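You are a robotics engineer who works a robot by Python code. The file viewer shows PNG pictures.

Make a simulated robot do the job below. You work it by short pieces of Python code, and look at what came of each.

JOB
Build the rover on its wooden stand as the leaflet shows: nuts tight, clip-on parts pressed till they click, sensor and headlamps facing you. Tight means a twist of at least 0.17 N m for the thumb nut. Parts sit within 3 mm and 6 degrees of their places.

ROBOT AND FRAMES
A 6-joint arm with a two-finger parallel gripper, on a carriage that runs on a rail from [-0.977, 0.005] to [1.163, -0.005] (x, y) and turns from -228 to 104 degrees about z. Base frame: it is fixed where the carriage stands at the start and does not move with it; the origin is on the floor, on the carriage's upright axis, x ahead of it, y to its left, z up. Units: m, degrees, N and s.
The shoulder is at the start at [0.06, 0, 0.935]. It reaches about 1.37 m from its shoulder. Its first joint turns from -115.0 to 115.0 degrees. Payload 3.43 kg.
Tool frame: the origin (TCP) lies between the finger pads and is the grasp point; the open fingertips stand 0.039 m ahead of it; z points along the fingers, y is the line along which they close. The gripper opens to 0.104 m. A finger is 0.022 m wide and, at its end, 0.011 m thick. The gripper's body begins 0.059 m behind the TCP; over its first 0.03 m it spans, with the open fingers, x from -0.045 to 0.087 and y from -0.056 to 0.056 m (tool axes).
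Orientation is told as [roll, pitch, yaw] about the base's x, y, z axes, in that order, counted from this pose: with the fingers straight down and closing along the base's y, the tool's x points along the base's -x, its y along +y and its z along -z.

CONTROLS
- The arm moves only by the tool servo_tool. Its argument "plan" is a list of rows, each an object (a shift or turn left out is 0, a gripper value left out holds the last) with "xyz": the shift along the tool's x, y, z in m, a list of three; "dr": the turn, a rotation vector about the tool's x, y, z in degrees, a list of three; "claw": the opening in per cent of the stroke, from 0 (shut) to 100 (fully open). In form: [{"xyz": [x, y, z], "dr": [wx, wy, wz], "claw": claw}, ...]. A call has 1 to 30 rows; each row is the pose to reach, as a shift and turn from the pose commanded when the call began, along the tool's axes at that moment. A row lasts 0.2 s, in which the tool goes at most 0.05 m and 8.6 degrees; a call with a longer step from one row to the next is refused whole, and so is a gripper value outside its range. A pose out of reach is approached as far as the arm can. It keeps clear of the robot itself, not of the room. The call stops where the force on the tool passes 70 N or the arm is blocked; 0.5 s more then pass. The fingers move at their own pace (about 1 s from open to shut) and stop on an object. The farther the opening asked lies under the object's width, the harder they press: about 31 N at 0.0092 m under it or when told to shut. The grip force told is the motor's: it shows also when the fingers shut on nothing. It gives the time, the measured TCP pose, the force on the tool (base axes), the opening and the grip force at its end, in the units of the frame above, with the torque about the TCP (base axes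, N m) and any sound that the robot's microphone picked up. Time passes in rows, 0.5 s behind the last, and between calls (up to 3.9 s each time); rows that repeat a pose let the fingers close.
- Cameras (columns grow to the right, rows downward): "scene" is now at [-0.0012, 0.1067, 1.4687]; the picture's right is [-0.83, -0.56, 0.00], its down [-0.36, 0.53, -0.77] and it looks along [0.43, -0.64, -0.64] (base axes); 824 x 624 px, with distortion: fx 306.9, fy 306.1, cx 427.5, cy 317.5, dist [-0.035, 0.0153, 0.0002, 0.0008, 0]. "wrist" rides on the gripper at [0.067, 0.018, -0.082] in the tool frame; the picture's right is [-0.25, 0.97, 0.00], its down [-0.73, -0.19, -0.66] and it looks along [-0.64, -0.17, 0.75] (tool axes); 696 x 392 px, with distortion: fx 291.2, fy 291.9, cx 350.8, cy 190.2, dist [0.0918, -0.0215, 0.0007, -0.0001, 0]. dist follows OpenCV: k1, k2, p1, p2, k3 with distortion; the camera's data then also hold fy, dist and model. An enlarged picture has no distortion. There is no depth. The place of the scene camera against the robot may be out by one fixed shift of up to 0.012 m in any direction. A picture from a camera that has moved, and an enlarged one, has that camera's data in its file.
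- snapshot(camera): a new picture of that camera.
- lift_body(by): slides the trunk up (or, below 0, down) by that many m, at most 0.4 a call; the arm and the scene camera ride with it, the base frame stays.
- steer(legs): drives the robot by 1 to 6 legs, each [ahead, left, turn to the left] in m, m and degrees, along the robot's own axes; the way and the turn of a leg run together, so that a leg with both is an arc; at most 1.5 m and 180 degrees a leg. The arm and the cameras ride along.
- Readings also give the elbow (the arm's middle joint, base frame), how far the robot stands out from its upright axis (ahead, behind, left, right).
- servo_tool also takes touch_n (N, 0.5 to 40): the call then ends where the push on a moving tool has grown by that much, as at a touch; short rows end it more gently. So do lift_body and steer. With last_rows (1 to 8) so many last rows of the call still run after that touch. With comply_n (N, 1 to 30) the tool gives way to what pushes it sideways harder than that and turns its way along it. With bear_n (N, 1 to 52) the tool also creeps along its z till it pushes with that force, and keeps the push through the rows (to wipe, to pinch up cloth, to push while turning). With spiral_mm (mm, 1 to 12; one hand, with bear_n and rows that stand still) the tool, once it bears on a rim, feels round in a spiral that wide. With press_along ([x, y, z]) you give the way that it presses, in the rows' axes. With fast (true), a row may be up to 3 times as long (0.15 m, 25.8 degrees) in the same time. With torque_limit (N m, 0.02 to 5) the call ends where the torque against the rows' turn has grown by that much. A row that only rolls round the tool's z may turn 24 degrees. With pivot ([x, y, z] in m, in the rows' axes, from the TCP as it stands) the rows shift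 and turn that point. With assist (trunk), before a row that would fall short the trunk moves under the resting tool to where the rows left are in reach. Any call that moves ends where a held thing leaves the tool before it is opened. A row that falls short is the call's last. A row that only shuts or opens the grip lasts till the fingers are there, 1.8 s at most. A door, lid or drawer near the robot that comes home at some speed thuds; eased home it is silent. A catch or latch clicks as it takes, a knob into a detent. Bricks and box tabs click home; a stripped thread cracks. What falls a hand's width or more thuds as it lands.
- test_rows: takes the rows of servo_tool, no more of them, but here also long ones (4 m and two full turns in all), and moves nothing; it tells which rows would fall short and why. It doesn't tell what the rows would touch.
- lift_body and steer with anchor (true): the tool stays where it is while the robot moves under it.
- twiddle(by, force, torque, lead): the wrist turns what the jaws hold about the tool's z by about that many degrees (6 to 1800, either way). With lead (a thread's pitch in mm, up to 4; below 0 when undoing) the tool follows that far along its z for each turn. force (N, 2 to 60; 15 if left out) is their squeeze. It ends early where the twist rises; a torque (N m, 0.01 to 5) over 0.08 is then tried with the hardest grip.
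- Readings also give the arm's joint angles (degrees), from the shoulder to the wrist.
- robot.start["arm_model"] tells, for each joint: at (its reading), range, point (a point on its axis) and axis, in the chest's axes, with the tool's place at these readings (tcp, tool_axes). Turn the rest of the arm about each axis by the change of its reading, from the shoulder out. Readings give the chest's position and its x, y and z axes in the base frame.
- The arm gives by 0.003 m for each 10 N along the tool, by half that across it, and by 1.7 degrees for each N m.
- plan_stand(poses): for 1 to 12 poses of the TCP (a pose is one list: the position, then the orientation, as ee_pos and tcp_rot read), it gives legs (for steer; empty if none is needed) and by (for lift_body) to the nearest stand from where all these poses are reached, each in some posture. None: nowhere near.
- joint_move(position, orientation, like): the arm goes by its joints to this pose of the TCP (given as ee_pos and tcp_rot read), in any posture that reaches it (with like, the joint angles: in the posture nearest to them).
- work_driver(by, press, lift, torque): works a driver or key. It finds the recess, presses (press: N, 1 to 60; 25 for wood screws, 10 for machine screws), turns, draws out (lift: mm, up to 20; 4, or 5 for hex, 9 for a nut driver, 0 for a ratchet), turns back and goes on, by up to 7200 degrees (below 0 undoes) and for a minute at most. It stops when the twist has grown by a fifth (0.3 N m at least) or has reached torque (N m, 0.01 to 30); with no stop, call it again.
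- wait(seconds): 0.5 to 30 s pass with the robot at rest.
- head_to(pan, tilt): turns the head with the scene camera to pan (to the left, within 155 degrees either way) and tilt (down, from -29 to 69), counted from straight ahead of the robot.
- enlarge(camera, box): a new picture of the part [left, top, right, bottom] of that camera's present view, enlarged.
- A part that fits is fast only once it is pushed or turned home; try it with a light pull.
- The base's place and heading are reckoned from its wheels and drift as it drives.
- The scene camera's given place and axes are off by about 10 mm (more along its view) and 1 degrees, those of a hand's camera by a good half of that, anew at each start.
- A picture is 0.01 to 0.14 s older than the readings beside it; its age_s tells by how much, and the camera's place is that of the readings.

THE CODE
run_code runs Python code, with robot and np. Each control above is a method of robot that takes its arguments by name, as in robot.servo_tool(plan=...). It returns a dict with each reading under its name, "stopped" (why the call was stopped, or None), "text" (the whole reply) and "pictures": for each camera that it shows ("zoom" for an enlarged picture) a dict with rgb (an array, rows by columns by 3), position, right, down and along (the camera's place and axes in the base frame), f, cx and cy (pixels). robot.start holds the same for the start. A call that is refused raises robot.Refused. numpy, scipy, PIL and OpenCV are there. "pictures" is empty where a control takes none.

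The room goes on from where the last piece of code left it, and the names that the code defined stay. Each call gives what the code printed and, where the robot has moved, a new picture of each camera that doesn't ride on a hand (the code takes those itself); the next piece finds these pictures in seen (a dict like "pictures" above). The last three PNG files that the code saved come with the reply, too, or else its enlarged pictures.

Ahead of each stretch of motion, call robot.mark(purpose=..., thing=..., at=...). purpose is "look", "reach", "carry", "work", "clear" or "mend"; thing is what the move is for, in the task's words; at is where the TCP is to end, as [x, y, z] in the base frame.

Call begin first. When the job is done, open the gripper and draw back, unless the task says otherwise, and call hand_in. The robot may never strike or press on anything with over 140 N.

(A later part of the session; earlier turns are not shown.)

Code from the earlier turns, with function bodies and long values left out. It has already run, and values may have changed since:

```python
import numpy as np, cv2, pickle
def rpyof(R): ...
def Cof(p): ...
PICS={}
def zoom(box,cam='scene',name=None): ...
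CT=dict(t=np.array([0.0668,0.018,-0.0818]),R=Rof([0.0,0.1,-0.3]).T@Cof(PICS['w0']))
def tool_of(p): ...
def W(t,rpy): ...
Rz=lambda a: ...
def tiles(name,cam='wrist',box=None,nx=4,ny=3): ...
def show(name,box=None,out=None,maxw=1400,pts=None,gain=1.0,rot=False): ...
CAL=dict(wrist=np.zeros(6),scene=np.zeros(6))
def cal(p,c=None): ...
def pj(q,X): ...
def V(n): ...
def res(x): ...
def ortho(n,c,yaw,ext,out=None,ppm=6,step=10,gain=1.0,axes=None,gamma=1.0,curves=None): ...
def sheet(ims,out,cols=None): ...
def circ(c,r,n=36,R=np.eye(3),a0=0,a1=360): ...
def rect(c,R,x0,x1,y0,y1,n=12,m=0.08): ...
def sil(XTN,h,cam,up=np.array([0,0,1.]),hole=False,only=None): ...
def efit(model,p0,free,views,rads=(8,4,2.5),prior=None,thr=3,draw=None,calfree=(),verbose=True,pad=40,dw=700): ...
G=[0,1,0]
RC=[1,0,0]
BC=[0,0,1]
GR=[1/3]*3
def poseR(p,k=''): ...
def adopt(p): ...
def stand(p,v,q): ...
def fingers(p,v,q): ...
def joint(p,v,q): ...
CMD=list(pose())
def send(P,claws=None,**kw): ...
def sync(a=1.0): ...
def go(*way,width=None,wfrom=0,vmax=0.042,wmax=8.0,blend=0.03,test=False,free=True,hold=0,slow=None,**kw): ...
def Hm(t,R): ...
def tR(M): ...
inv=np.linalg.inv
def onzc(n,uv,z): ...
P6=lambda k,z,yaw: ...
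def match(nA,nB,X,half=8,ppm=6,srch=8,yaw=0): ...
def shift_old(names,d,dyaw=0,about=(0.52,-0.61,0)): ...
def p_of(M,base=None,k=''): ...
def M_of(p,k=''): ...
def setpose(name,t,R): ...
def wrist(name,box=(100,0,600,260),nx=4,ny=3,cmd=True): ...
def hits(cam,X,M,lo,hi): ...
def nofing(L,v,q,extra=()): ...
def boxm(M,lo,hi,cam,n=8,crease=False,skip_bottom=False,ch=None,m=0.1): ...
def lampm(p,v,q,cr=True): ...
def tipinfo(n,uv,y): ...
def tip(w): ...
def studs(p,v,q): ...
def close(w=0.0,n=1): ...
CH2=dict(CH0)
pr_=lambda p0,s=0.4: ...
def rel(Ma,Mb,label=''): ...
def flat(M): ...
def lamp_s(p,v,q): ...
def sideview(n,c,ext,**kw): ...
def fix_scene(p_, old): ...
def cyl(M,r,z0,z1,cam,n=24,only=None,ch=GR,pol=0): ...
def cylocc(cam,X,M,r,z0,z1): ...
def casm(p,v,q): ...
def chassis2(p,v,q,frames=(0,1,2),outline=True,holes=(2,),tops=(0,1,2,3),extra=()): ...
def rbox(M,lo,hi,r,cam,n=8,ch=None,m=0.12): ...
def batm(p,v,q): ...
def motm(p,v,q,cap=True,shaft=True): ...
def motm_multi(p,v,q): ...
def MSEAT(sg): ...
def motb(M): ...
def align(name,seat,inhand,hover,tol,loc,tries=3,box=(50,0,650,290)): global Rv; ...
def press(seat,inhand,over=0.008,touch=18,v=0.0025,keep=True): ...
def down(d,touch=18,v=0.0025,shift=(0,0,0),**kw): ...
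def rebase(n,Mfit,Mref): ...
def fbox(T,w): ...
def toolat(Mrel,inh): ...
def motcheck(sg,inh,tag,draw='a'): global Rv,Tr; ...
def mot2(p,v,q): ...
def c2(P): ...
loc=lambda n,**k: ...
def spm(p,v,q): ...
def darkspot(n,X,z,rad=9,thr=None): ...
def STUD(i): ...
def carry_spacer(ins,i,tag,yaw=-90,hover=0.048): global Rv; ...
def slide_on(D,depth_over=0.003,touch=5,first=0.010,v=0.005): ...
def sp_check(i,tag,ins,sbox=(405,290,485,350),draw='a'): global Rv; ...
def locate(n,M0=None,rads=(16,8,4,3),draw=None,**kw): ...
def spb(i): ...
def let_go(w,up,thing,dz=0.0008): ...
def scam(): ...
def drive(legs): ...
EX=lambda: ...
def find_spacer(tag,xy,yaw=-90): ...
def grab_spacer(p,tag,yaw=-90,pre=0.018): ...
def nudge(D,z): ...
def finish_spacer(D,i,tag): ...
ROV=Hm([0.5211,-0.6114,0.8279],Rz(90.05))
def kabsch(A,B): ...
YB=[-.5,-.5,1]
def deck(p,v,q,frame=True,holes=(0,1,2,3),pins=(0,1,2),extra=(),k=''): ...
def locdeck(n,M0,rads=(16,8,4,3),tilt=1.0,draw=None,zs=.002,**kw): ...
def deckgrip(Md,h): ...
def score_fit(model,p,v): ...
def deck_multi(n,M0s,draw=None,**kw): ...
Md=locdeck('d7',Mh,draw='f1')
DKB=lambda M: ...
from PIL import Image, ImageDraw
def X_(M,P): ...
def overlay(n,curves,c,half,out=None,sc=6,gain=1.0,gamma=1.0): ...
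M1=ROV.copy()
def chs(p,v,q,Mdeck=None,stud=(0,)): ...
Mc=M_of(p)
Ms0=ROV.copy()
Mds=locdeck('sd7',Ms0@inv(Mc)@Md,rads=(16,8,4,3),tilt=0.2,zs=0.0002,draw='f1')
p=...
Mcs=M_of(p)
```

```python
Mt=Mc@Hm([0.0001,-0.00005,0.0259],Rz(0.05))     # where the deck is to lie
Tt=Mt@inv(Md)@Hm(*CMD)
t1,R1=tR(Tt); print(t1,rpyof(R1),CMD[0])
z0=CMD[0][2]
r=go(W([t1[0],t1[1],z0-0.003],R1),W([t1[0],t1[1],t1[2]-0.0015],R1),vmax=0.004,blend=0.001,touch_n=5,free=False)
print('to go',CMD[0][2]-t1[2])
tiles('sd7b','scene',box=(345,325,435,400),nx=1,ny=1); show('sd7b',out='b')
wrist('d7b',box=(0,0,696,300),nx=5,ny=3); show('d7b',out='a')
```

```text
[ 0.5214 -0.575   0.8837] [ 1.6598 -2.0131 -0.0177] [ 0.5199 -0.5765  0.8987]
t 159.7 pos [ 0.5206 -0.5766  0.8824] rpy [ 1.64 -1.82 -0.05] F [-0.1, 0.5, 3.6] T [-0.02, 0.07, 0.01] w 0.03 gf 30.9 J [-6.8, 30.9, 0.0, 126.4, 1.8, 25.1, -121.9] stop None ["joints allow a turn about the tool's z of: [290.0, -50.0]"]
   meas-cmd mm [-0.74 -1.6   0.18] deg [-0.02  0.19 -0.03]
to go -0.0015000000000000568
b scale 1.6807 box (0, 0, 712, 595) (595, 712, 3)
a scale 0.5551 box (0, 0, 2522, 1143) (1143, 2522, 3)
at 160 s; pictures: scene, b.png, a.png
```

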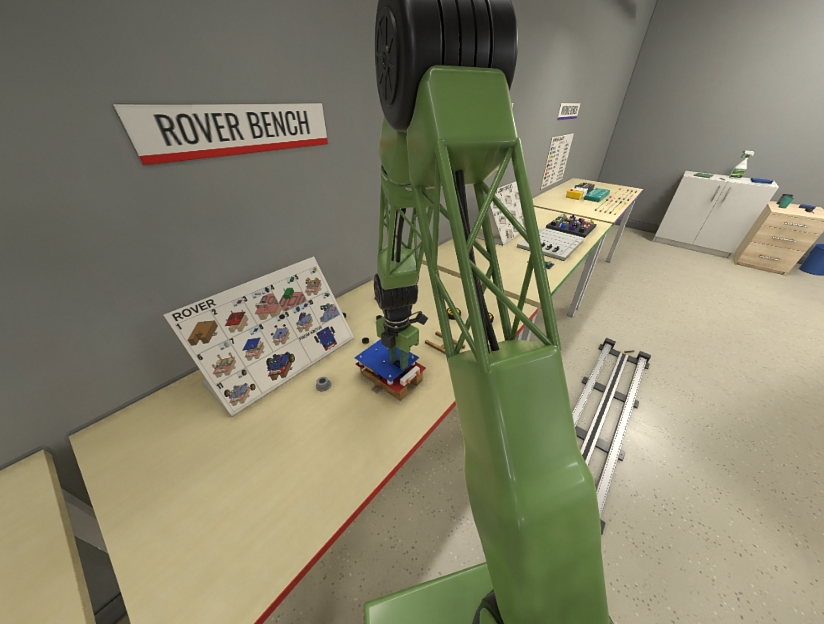

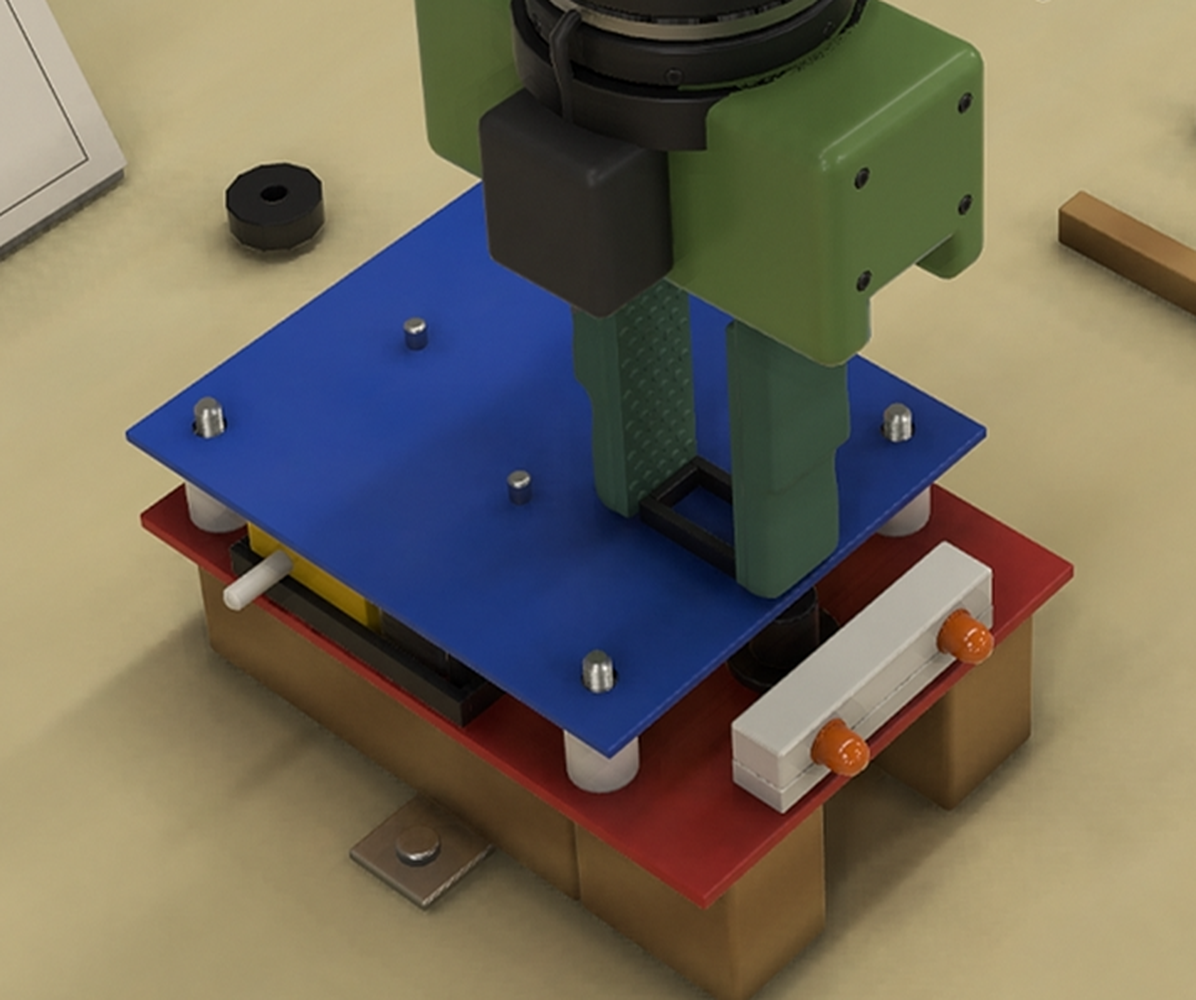

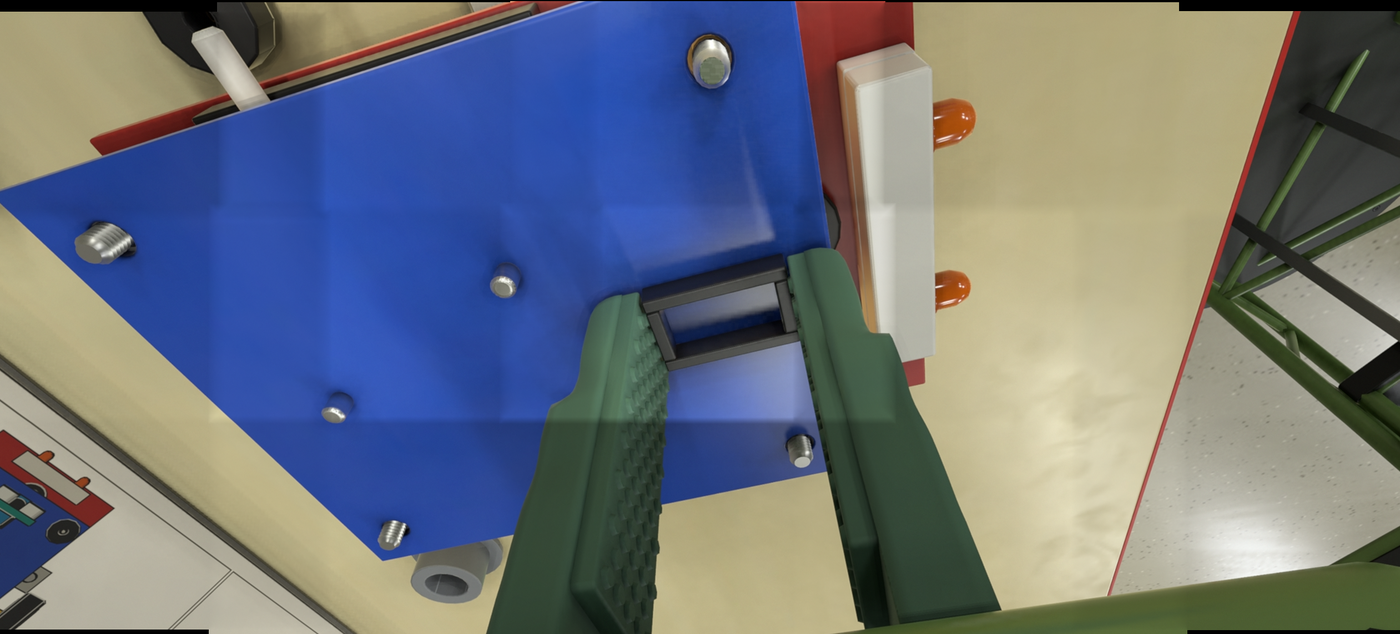

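```python
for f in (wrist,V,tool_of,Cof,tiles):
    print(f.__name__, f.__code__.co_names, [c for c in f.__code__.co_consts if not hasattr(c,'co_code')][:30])
zoom((357,332,375,348),'scene','nz1'); zoom((370,310,388,326),'scene','nz2')
a=Image.fromarray(PICS['nz1']['rgb']); b=Image.fromarray(PICS['nz2']['rgb'])
print(a.size)
def gam(I,g=0.55): return Image.fromarray(((np.array(I)/255.)**g*255).astype(np.uint8))
sheet([gam(a),gam(b)],'nz')
print([k for k in PICS.keys()])
```

```text
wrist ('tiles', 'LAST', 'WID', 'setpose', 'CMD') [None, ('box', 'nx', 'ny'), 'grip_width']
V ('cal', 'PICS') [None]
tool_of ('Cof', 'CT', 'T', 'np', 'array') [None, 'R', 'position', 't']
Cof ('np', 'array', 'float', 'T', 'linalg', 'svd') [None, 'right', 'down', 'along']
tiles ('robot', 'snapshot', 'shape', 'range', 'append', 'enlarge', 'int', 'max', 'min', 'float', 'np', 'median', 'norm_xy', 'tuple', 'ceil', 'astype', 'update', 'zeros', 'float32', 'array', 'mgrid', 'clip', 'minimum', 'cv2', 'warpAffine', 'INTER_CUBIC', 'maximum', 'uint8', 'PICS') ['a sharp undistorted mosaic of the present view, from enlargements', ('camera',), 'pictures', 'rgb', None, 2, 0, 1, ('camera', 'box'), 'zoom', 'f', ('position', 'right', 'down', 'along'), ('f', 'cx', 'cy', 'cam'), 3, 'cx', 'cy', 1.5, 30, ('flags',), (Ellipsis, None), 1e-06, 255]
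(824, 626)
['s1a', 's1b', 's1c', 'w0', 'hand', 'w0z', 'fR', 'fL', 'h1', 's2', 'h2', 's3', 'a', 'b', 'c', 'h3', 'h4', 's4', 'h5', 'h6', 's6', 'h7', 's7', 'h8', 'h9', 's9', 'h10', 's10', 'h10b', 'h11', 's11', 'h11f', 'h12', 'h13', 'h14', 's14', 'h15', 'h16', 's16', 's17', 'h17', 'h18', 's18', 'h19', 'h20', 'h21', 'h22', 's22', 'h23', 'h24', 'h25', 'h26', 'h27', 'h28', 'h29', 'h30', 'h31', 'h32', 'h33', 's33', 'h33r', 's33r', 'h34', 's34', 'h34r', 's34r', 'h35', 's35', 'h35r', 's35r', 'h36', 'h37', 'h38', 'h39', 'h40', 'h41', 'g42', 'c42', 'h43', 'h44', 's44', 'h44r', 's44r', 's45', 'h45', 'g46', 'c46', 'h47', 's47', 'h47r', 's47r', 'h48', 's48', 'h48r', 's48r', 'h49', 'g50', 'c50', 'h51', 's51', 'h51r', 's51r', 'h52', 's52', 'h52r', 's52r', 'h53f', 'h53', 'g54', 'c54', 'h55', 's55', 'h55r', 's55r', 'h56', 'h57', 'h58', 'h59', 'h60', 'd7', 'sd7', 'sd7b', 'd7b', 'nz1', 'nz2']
at 160 s; pictures: nz1.png, nz2.png, nz.png
```

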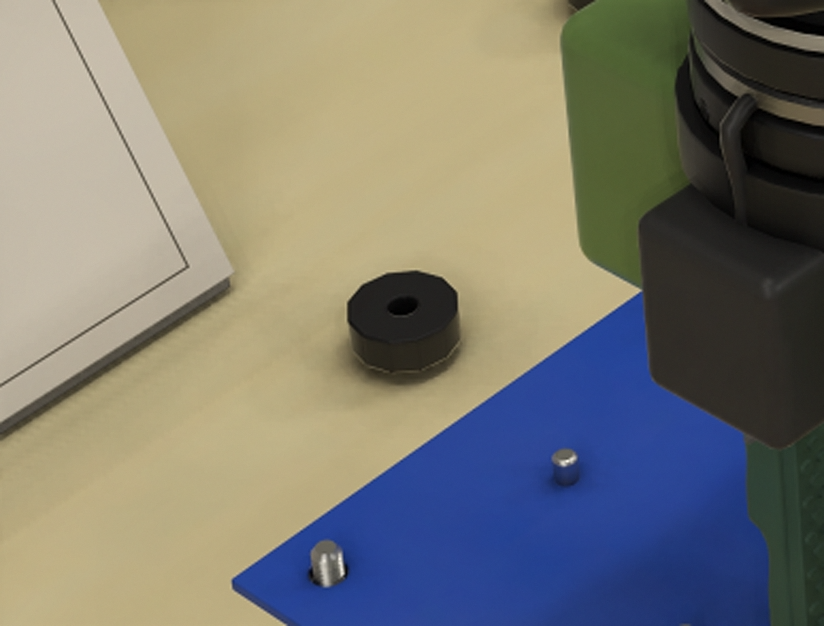

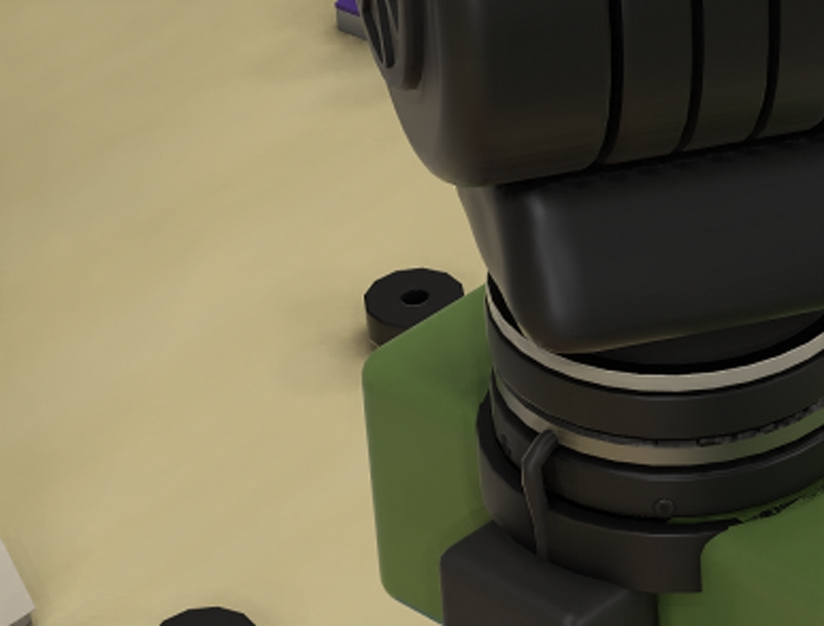

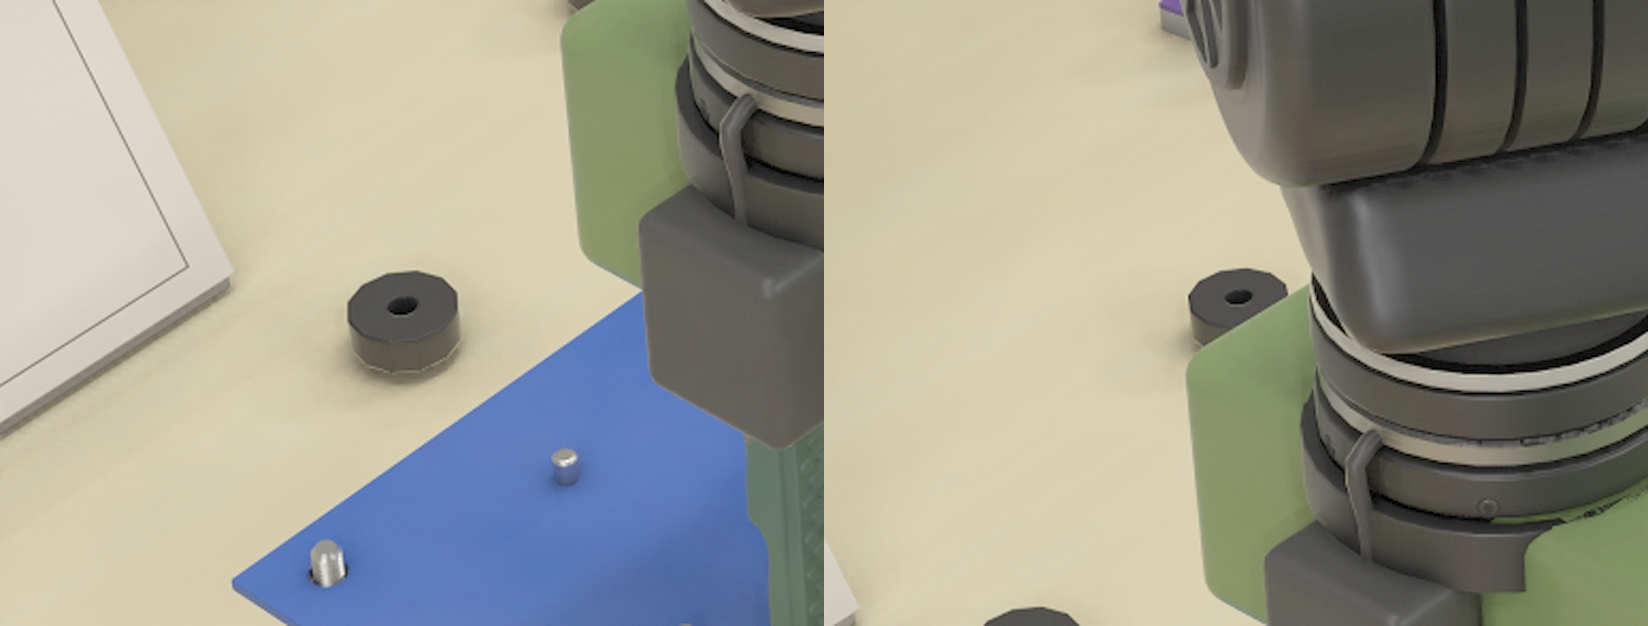

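```python
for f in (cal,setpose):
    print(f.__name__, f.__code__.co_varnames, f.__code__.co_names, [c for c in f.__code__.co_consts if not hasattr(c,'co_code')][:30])
print(CT)
NUTS={'A':np.array([0.4507,-0.679,0.793]),'B':np.array([0.463,-0.785,0.793]),'C':np.array([0.340,-0.844,0.793]),'D':np.array([0.416,-0.96,0.793])}
for k,X in NUTS.items():
    L=[]
    for n in PICS:
        if n.endswith('r') : continue
        try: q=V(n)
        except Exception: continue
        d=X-q['position']
        if d@np.array(q['along'])<=0: continue
        uv=pj(q,X[None])[0]; h,w=q['rgb'].shape[:2]
        if 20<uv[0]<w-20 and 20<uv[1]<h-20:
            px=q['rgb'][int(uv[1])-3:int(uv[1])+4,int(uv[0])-3:int(uv[0])+4].mean((0,1))
            if px.max()<60 and px.max()>3: L.append((n,round(q['f']/np.linalg.norm(d)/1000,1)))
    print(k,L)
```

```text
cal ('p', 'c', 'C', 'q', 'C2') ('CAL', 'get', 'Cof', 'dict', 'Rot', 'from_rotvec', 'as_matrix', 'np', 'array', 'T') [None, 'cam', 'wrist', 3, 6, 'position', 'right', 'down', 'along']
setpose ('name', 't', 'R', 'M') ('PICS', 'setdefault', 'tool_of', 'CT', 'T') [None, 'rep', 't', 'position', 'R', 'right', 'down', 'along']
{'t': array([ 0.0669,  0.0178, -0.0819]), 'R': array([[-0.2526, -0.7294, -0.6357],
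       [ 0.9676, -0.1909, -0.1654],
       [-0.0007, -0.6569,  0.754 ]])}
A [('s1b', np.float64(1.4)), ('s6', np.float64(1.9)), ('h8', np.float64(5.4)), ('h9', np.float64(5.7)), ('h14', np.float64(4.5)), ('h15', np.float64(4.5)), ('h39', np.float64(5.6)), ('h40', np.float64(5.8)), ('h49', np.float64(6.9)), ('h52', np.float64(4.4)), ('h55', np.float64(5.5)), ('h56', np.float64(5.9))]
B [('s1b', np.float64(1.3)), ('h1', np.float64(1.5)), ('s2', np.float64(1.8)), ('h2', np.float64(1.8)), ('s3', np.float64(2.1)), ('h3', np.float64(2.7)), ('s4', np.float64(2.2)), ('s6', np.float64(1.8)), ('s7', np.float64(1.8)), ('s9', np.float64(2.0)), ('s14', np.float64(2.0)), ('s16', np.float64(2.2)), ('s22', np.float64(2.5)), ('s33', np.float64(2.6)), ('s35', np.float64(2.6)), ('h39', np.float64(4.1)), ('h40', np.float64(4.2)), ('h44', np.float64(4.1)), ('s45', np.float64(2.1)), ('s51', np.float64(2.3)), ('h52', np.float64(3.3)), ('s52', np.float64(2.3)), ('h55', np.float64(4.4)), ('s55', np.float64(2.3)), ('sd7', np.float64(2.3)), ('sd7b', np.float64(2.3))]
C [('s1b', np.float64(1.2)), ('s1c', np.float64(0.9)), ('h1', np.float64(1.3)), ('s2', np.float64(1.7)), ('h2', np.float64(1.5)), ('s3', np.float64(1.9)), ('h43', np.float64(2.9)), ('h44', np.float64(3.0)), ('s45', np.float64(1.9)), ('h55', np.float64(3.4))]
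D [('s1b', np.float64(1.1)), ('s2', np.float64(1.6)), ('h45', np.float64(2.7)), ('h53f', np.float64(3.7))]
at 160 s; pictures: none, as the robot has not moved
```

```python
print(CAL)
CAL_OLD={k:np.array(v).copy() for k,v in CAL.items()}
before=V('d7b')['position'].copy()
sh=np.array([0.00145,0.00035,0])
c=np.array(CAL['wrist'],float); c[3:6]+=CT['R'].T@sh; CAL['wrist']=c
print('shift in tool frame',CMD[1].T@(V('d7b')['position']-before)*1000)
def poly(c,R,r,nside=12,n=3,a0=0):
    X=[];T=[];N=[]
    for i in range(nside):
        a=np.radians(a0+360/nside*i); nn=R@np.array([np.cos(a),np.sin(a),0]); t=R@np.array([-np.sin(a),np.cos(a),0])
        h=r*np.tan(np.pi/nside)
        for s in np.linspace(-0.6,0.6,n):
            X.append(c+nn*r+t*h*s);T.append(t);N.append(nn)
    return np.array(X),np.array(T),np.array(N)
NG={'nr':0.0115,'nh':0.009,'nhr':0.003}
def nutm(p,v,q,k='',hole=True,extra=(),only=None):
    M=M_of(p,k); cam=q['position']; R=M[:3,:3]; c=M[:3,3]
    X,T,ok=sil(poly(c,R,p['nr']),p['nh'],cam,R[:,2],only=only)
    L=[(X,T,ok,GR,0)]
    if hole:
        X,T,N=circ(c,p['nhr'],n=16,R=R); L.append((X,T,np.ones(len(X),bool),GR,0))
    return nofing(L,v,q,extra=extra)
ims=[ortho(n,NUTS['B'],0,(-0.022,0.022,-0.022,0.022),ppm=10,step=5,gamma=0.6) for n in ('h39','h40','h44','h55','h52','sd7b')]
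sheet(ims,'o1',cols=3)
```

```text
{'wrist': array([-0.0044,  0.0015, -0.0053,  0.0162,  0.0021,  0.0018]), 'scene': array([-0.0033, -0.0005,  0.0035, -0.0075,  0.0131, -0.0199]), 'baked': array([0., 0., 0., 0., 0., 0.])}
shift in tool frame [0. 0. 0.]
at 160 s; pictures: none, as the robot has not moved
```

```python
CAL['wrist']=CAL_OLD['wrist'].copy()
before=V('d7b')['position'].copy()
c=CAL['wrist'].copy(); c[:3]+=CT['R'].T@sh; CAL['wrist']=c
print('shift in tool frame',CMD[1].T@(V('d7b')['position']-before)*1000)
print(CMD[1].T@(V('d7b')['position']-CMD[0]))
ims=[ortho(n,NUTS['B'],0,(-0.022,0.022,-0.022,0.022),ppm=10,step=5,gamma=0.6) for n in ('h39','h40','h44','h55','h52','sd7b')]
print(ims)
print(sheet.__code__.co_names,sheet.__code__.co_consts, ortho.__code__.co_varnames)
```

```text
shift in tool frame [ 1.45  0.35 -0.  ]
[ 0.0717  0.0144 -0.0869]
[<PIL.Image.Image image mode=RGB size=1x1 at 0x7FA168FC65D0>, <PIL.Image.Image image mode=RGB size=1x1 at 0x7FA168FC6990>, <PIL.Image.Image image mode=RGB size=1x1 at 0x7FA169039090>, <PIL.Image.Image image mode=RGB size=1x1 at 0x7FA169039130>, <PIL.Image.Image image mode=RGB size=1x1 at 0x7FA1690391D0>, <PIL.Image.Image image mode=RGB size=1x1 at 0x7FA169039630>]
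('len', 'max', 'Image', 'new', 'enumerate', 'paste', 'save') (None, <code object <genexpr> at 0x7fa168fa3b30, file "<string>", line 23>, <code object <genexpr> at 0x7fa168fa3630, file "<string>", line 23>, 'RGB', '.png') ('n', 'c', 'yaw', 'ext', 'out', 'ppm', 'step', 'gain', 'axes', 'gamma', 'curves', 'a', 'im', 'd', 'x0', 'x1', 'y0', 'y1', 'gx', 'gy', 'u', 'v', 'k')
at 160 s; pictures: none, as the robot has not moved
```

```python
ims=[ortho(n,NUTS['B'],0,(-22,22,-22,22),ppm=10,step=5,gamma=0.6) for n in ('h39','h40','h44','h55','h52','sd7b')]
sheet(ims,'o1',cols=3)
ims=[ortho(n,NUTS['A'],0,(-30,30,-30,35),ppm=7,step=10,gamma=0.6) for n in ('h39','h40','h49','h55','h56','d7')]
sheet(ims,'o2',cols=3)
```

```text
at 160 s; pictures: o1.png, o2.png
```

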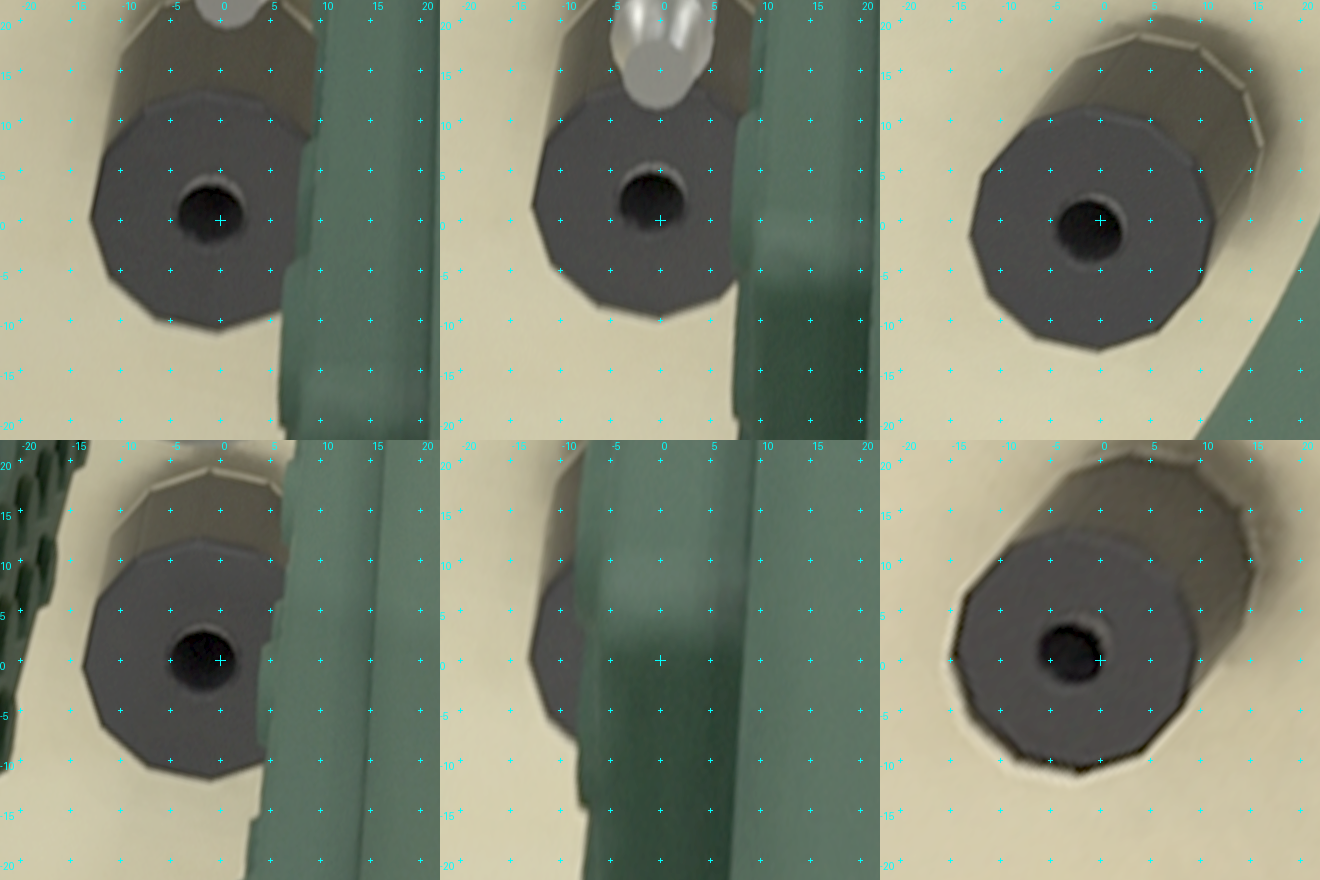

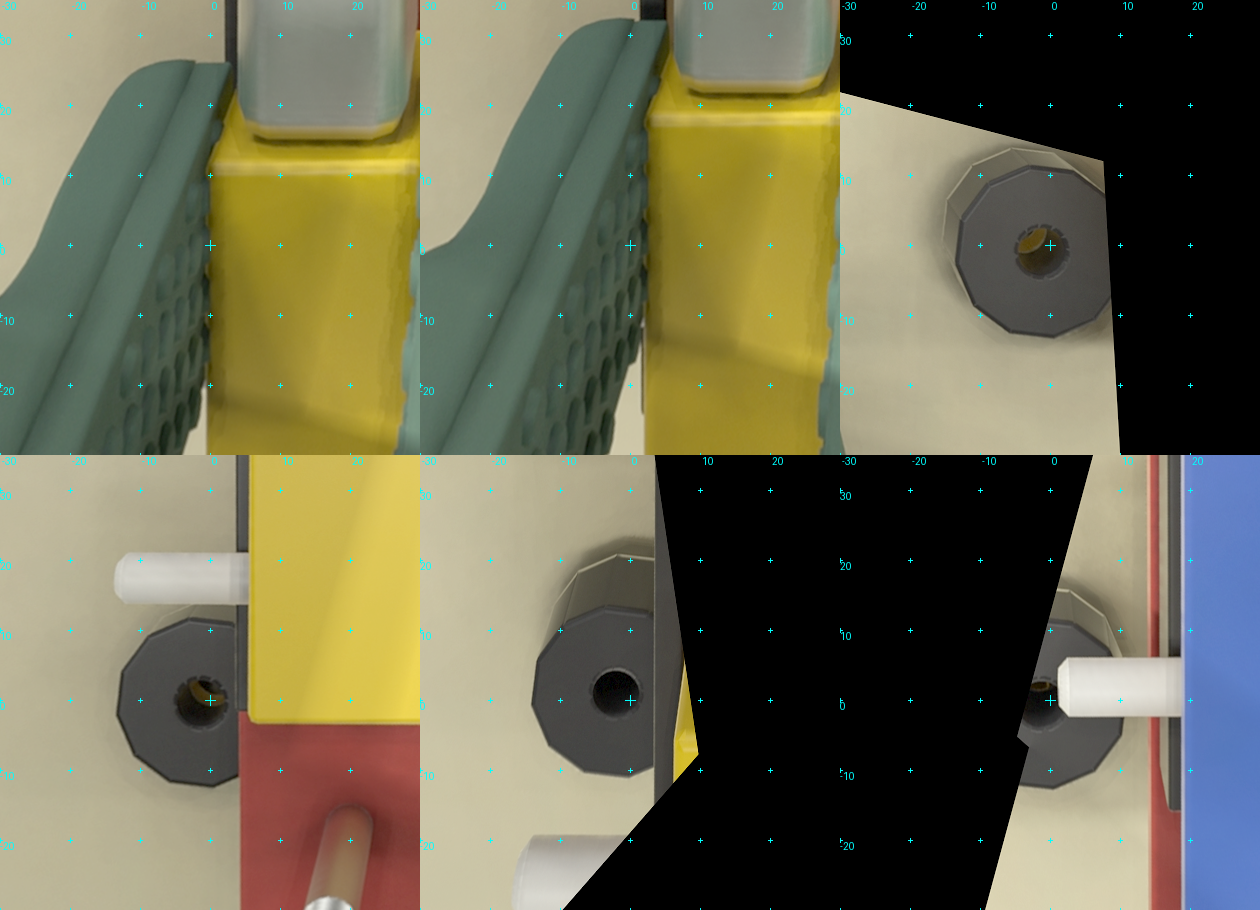

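```python
wp=let_go(0.036,0.022,'blue deck plate')
NB=np.array([0.4620,-0.7850,0.7922])
robot.mark(purpose='reach',thing='first thumb nut',at=[0.462,-0.785,0.810])
r=go(wp,W([0.485,-0.70,0.905],-10),W([0.464,-0.778,0.885],-16.5),W([NB[0],NB[1],0.835],-16.5),width=0.034,blend=0.02)
wrist('n1',box=(150,0,560,260),nx=3,ny=2); show('n1',out='a',maxw=1200)
tiles('sn1','scene',box=(345,315,435,400),nx=1,ny=1); show('sn1',out='b')
```

```text
t 160.7 pos [ 0.5206 -0.5766  0.8826] rpy [ 1.62 -1.82 -0.05] F [-0.2, -0.8, -0.1] T [-0.04, 0.0, -0.01] w 0.0364 gf 0.1 J [-6.8, 30.8, 0.0, 126.4, 1.8, 25.1, -121.9] stop None ["joints allow a turn about the tool's z of: [290.0, -50.0]"]
t 162.7 pos [ 0.463  -0.7874  0.8366] rpy [  0.3   -0.   -16.51] F [-0.2, 0.0, -0.6] T [-0.01, 0.01, -0.02] w 0.0338 gf 0.1 J [-10.9, 44.3, 0.0, 100.1, -0.1, 35.9, -99.5] stop None ["joints allow a turn about the tool's z of: [270.0, -70.0]"]
   meas-cmd mm [ 0.98 -2.43  1.59] deg [ 0.28 -0.08 -0.01]
a scale 1.0144 box (0, 0, 1183, 760) (760, 1183, 3)
b scale 1.6722 box (0, 0, 632, 598) (598, 632, 3)
at 163 s; pictures: scene, a.png, b.png
```

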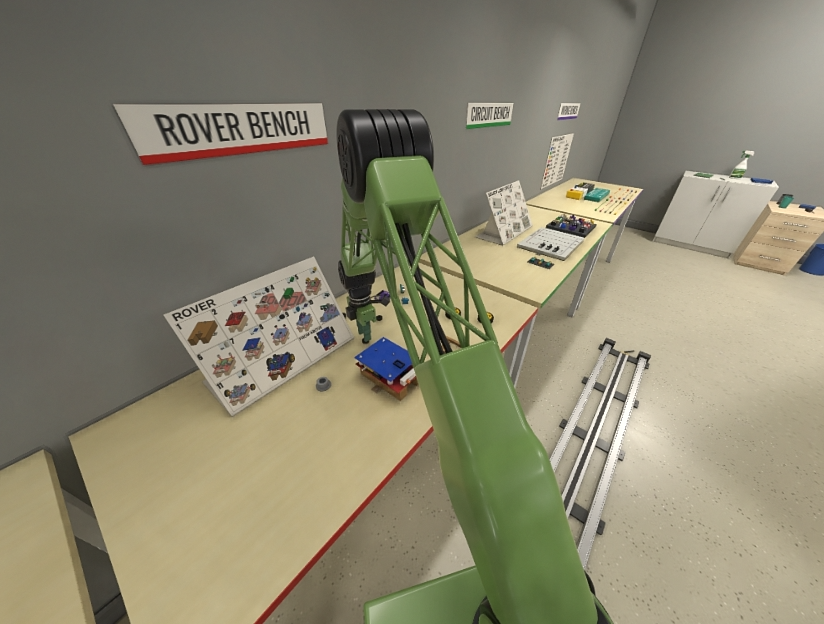

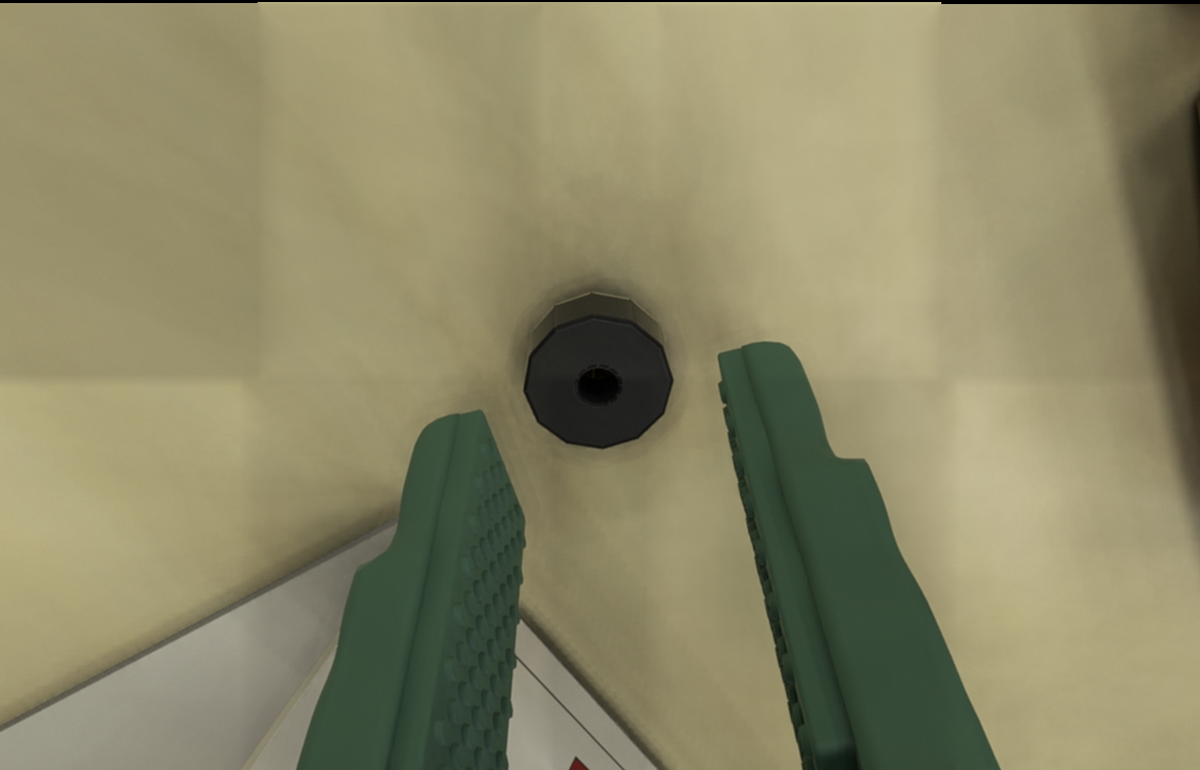

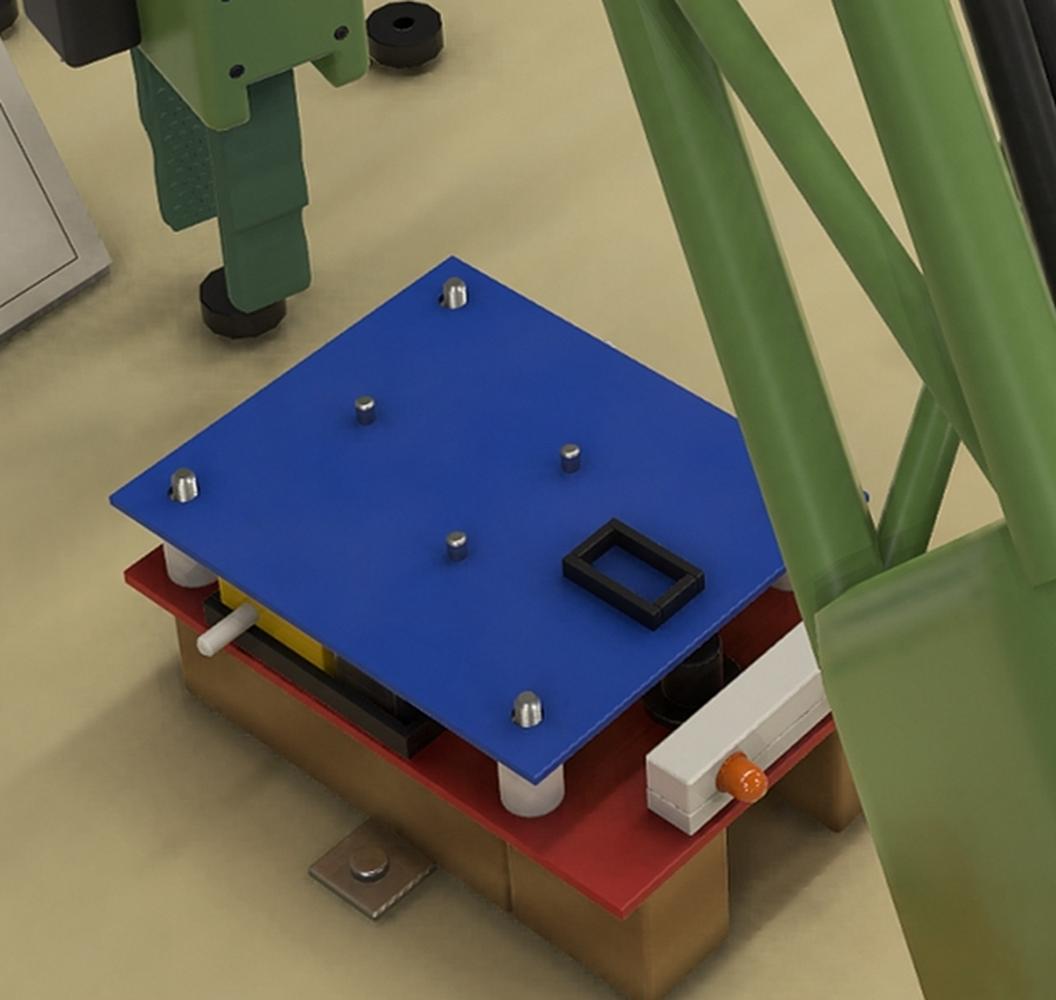

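```python
def fitnut(n,X0,yaw0,free=('x','y','z','yaw'),zs=0.0007,draw='f1',tilt=None,M0=None,rads=(14,7,4,3),**kw):
    p=p_of(Hm(X0,Rz(yaw0)) if M0 is None else M0,NG); m=lambda p,v,q:nutm(p,v,q,**kw)
    p0=dict(p)
    p=efit(m,p,['x','y'],[n],rads=rads[:2],verbose=False,prior={'x':(p0['x'],0.004),'y':(p0['y'],0.004)})
    pr={'z':(p0['z'],zs),'x':(p0['x'],0.004),'y':(p0['y'],0.004),'yaw':(p0['yaw'],10),'nr':(NG['nr'],0.0005),'nh':(NG['nh'],0.001),'nhr':(NG['nhr'],0.0005),'rx':(p0['rx'],tilt or 1),'ry':(p0['ry'],tilt or 1)}
    pr={k:v for k,v in pr.items() if k in free}
    p=efit(m,p,list(free),[n],rads=rads[1:],prior=pr,draw=draw,dw=500)
    return p
for n,X in (('sd7b',NB+[-0.002,0.001,0]),('h44',NB),('n1',NB)):
    p=fitnut(n,X,13.5,free=('x','y','yaw','nr','nh','nhr'),draw='f_'+n)
```

```text
x=0.45954(0.00012)  y=-0.78512(0.00011)  yaw=17.12009(2.42345)  nr=0.01188(0.00011)  nh=0.00874(0.00025)  nhr=0.00313(0.00011)
{'sd7b': (52, 0.13)}
x=0.46140(0.00009)  y=-0.78680(0.00008)  yaw=17.80389(1.90671)  nr=0.01182(0.00010)  nh=0.00873(0.00020)  nhr=0.00319(0.00007)
{'h44': (37, 0.16)}
x=0.46015(0.00006)  y=-0.78635(0.00005)  yaw=17.93209(1.08527)  nr=0.01183(0.00006)  nh=0.00887(0.00030)  nhr=0.00334(0.00005)
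{'n1': (51, 0.26)}
at 163 s; pictures: f_sd7b.png, f_h44.png, f_n1.png
```

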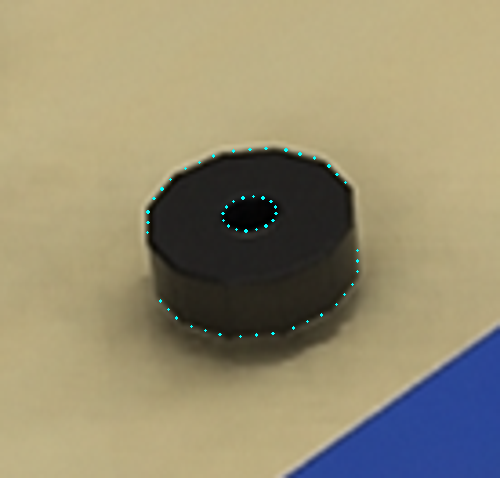

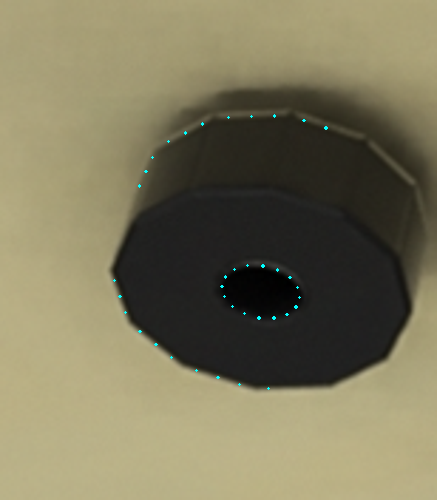

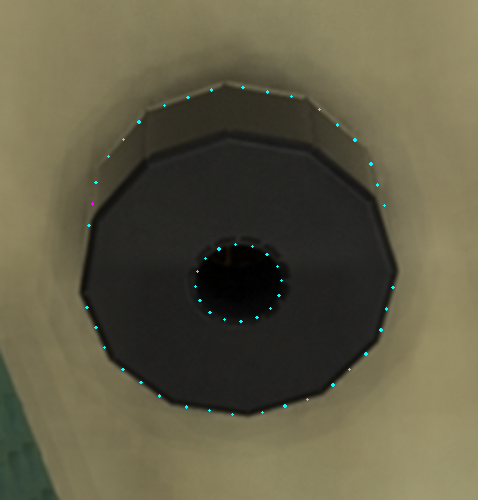

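```python
NG.update(nr=0.01183,nh=0.0088,nhr=0.00325)
ROV=Hm([0.5212,-0.6095,0.8279],Rz(90.08))
def studtop(i,M=None): return X_((ROV if M is None else M)@STUD(i),[0,0,0.0322])[0]
robot.mark(purpose='reach',thing='first thumb nut',at=[0.4603,-0.7864,0.810])
r=go(W([0.4603,-0.7864,0.825],-12.3),W([0.4603,-0.7864,0.810],-12.3),vmax=0.012,blend=0.004)
close(0.016)
wrist('n2',box=(250,60,450,220),nx=2,ny=1)
p=fitnut('n2',[0.4603,-0.7864,0.7922],17.7,draw='f1')
inn=inv(Hm(*CMD))@M_of(p); print(inn[:3,3]*1000)
show('n2',out='a',maxw=900)
```

```text
t 163.9 pos [ 0.4609 -0.7889  0.8097] rpy [  0.14  -0.15 -12.35] F [0.0, -0.4, -0.6] T [-0.01, -0.01, 0.0] w 0.0338 gf 0.0 J [-10.8, 46.0, 0.0, 100.3, 0.2, 33.9, -104.0] stop None ["joints allow a turn about the tool's z of: [270.0, -60.0]"]
   meas-cmd mm [ 0.58 -2.5  -0.29] deg [ 0.11 -0.18 -0.05]
t 164.7 pos [ 0.461  -0.7888  0.8098] rpy [  0.14  -0.15 -12.35] F [-0.2, -0.2, 0.3] T [-0.01, 0.05, 0.0] w 0.0241 gf 23.5 J [-10.8, 46.0, 0.0, 100.4, 0.2, 33.9, -104.0] stop None ['mean force: [-0.01, 0.29, -0.15]', "joints allow a turn about the tool's z of: [270.0, -60.0]"]
x=0.46048(0.00014)  y=-0.78624(0.00007)  z=0.79248(0.00022)  yaw=18.23988(1.20390)
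{'n2': (44, 0.15)}
[-0.1441  0.1956 17.5222]
a scale 1.8828 box (0, 0, 478, 381) (381, 478, 3)
at 165 s; pictures: scene, f1.png, a.png
```

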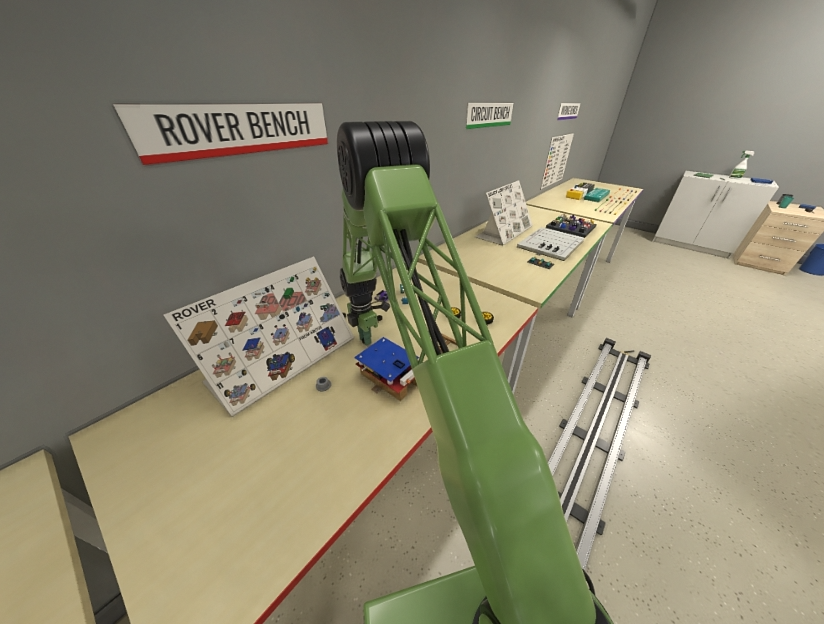

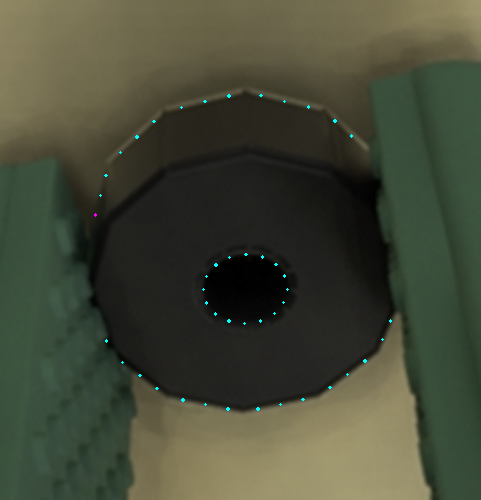

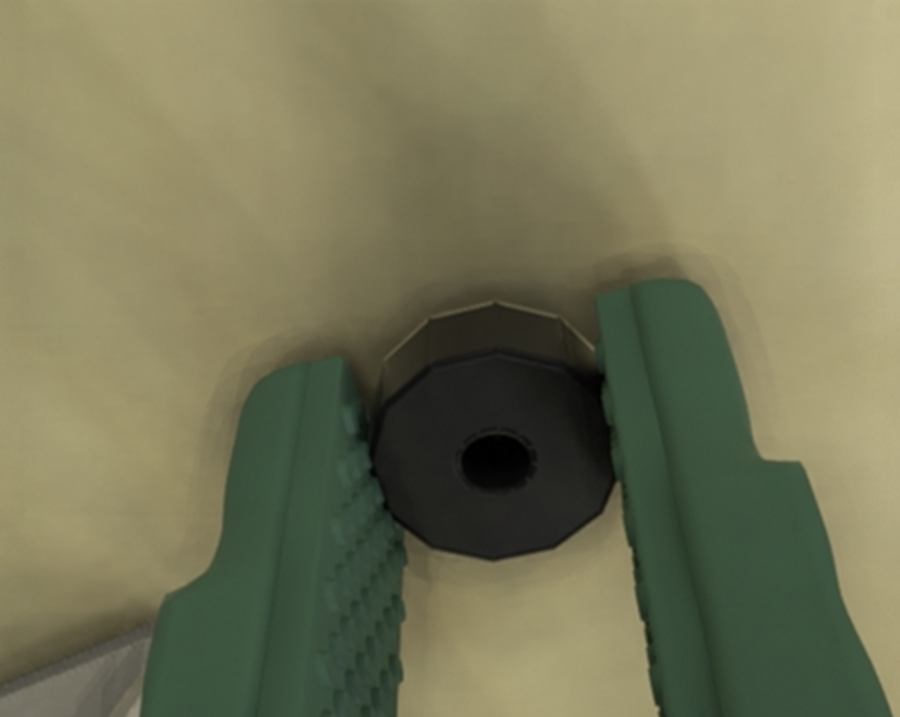

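```python
S=studtop(2); print(S)
robot.mark(purpose='carry',thing='first thumb nut',at=[float(S[0]),float(S[1]),0.889])
r=go(W([0.4605,-0.780,0.88],-12.3),W([0.470,-0.715,0.908],-12.3),W([S[0],S[1]-0.002,0.906],-12.3),W([S[0],S[1],0.896],-12.3),blend=0.015,vmax=0.035)
wrist('n3',box=(100,0,696,300),nx=4,ny=3); show('n3',out='a')
tiles('sn3','scene',box=(355,322,420,385),nx=1,ny=1); show('sn3',out='b')
```

```text
[ 0.4745 -0.6812  0.8601]
t 166.7 pos [ 0.4732 -0.6822  0.8949] rpy [  0.25  -0.2  -12.31] F [0.5, -0.5, 0.3] T [-0.01, 0.0, 0.03] w 0.0241 gf 23.7 J [-8.0, 35.1, 0.0, 112.3, 0.1, 32.9, -106.8] stop None ["joints allow a turn about the tool's z of: [280.0, -60.0]"]
   meas-cmd mm [-1.28 -0.99 -1.06] deg [ 0.2  -0.25 -0.01]
a scale 0.6487 box (0, 0, 2158, 1128) (1128, 2158, 3)
b scale 1.6978 box (0, 0, 607, 589) (589, 607, 3)
at 167 s; pictures: scene, a.png, b.png
```

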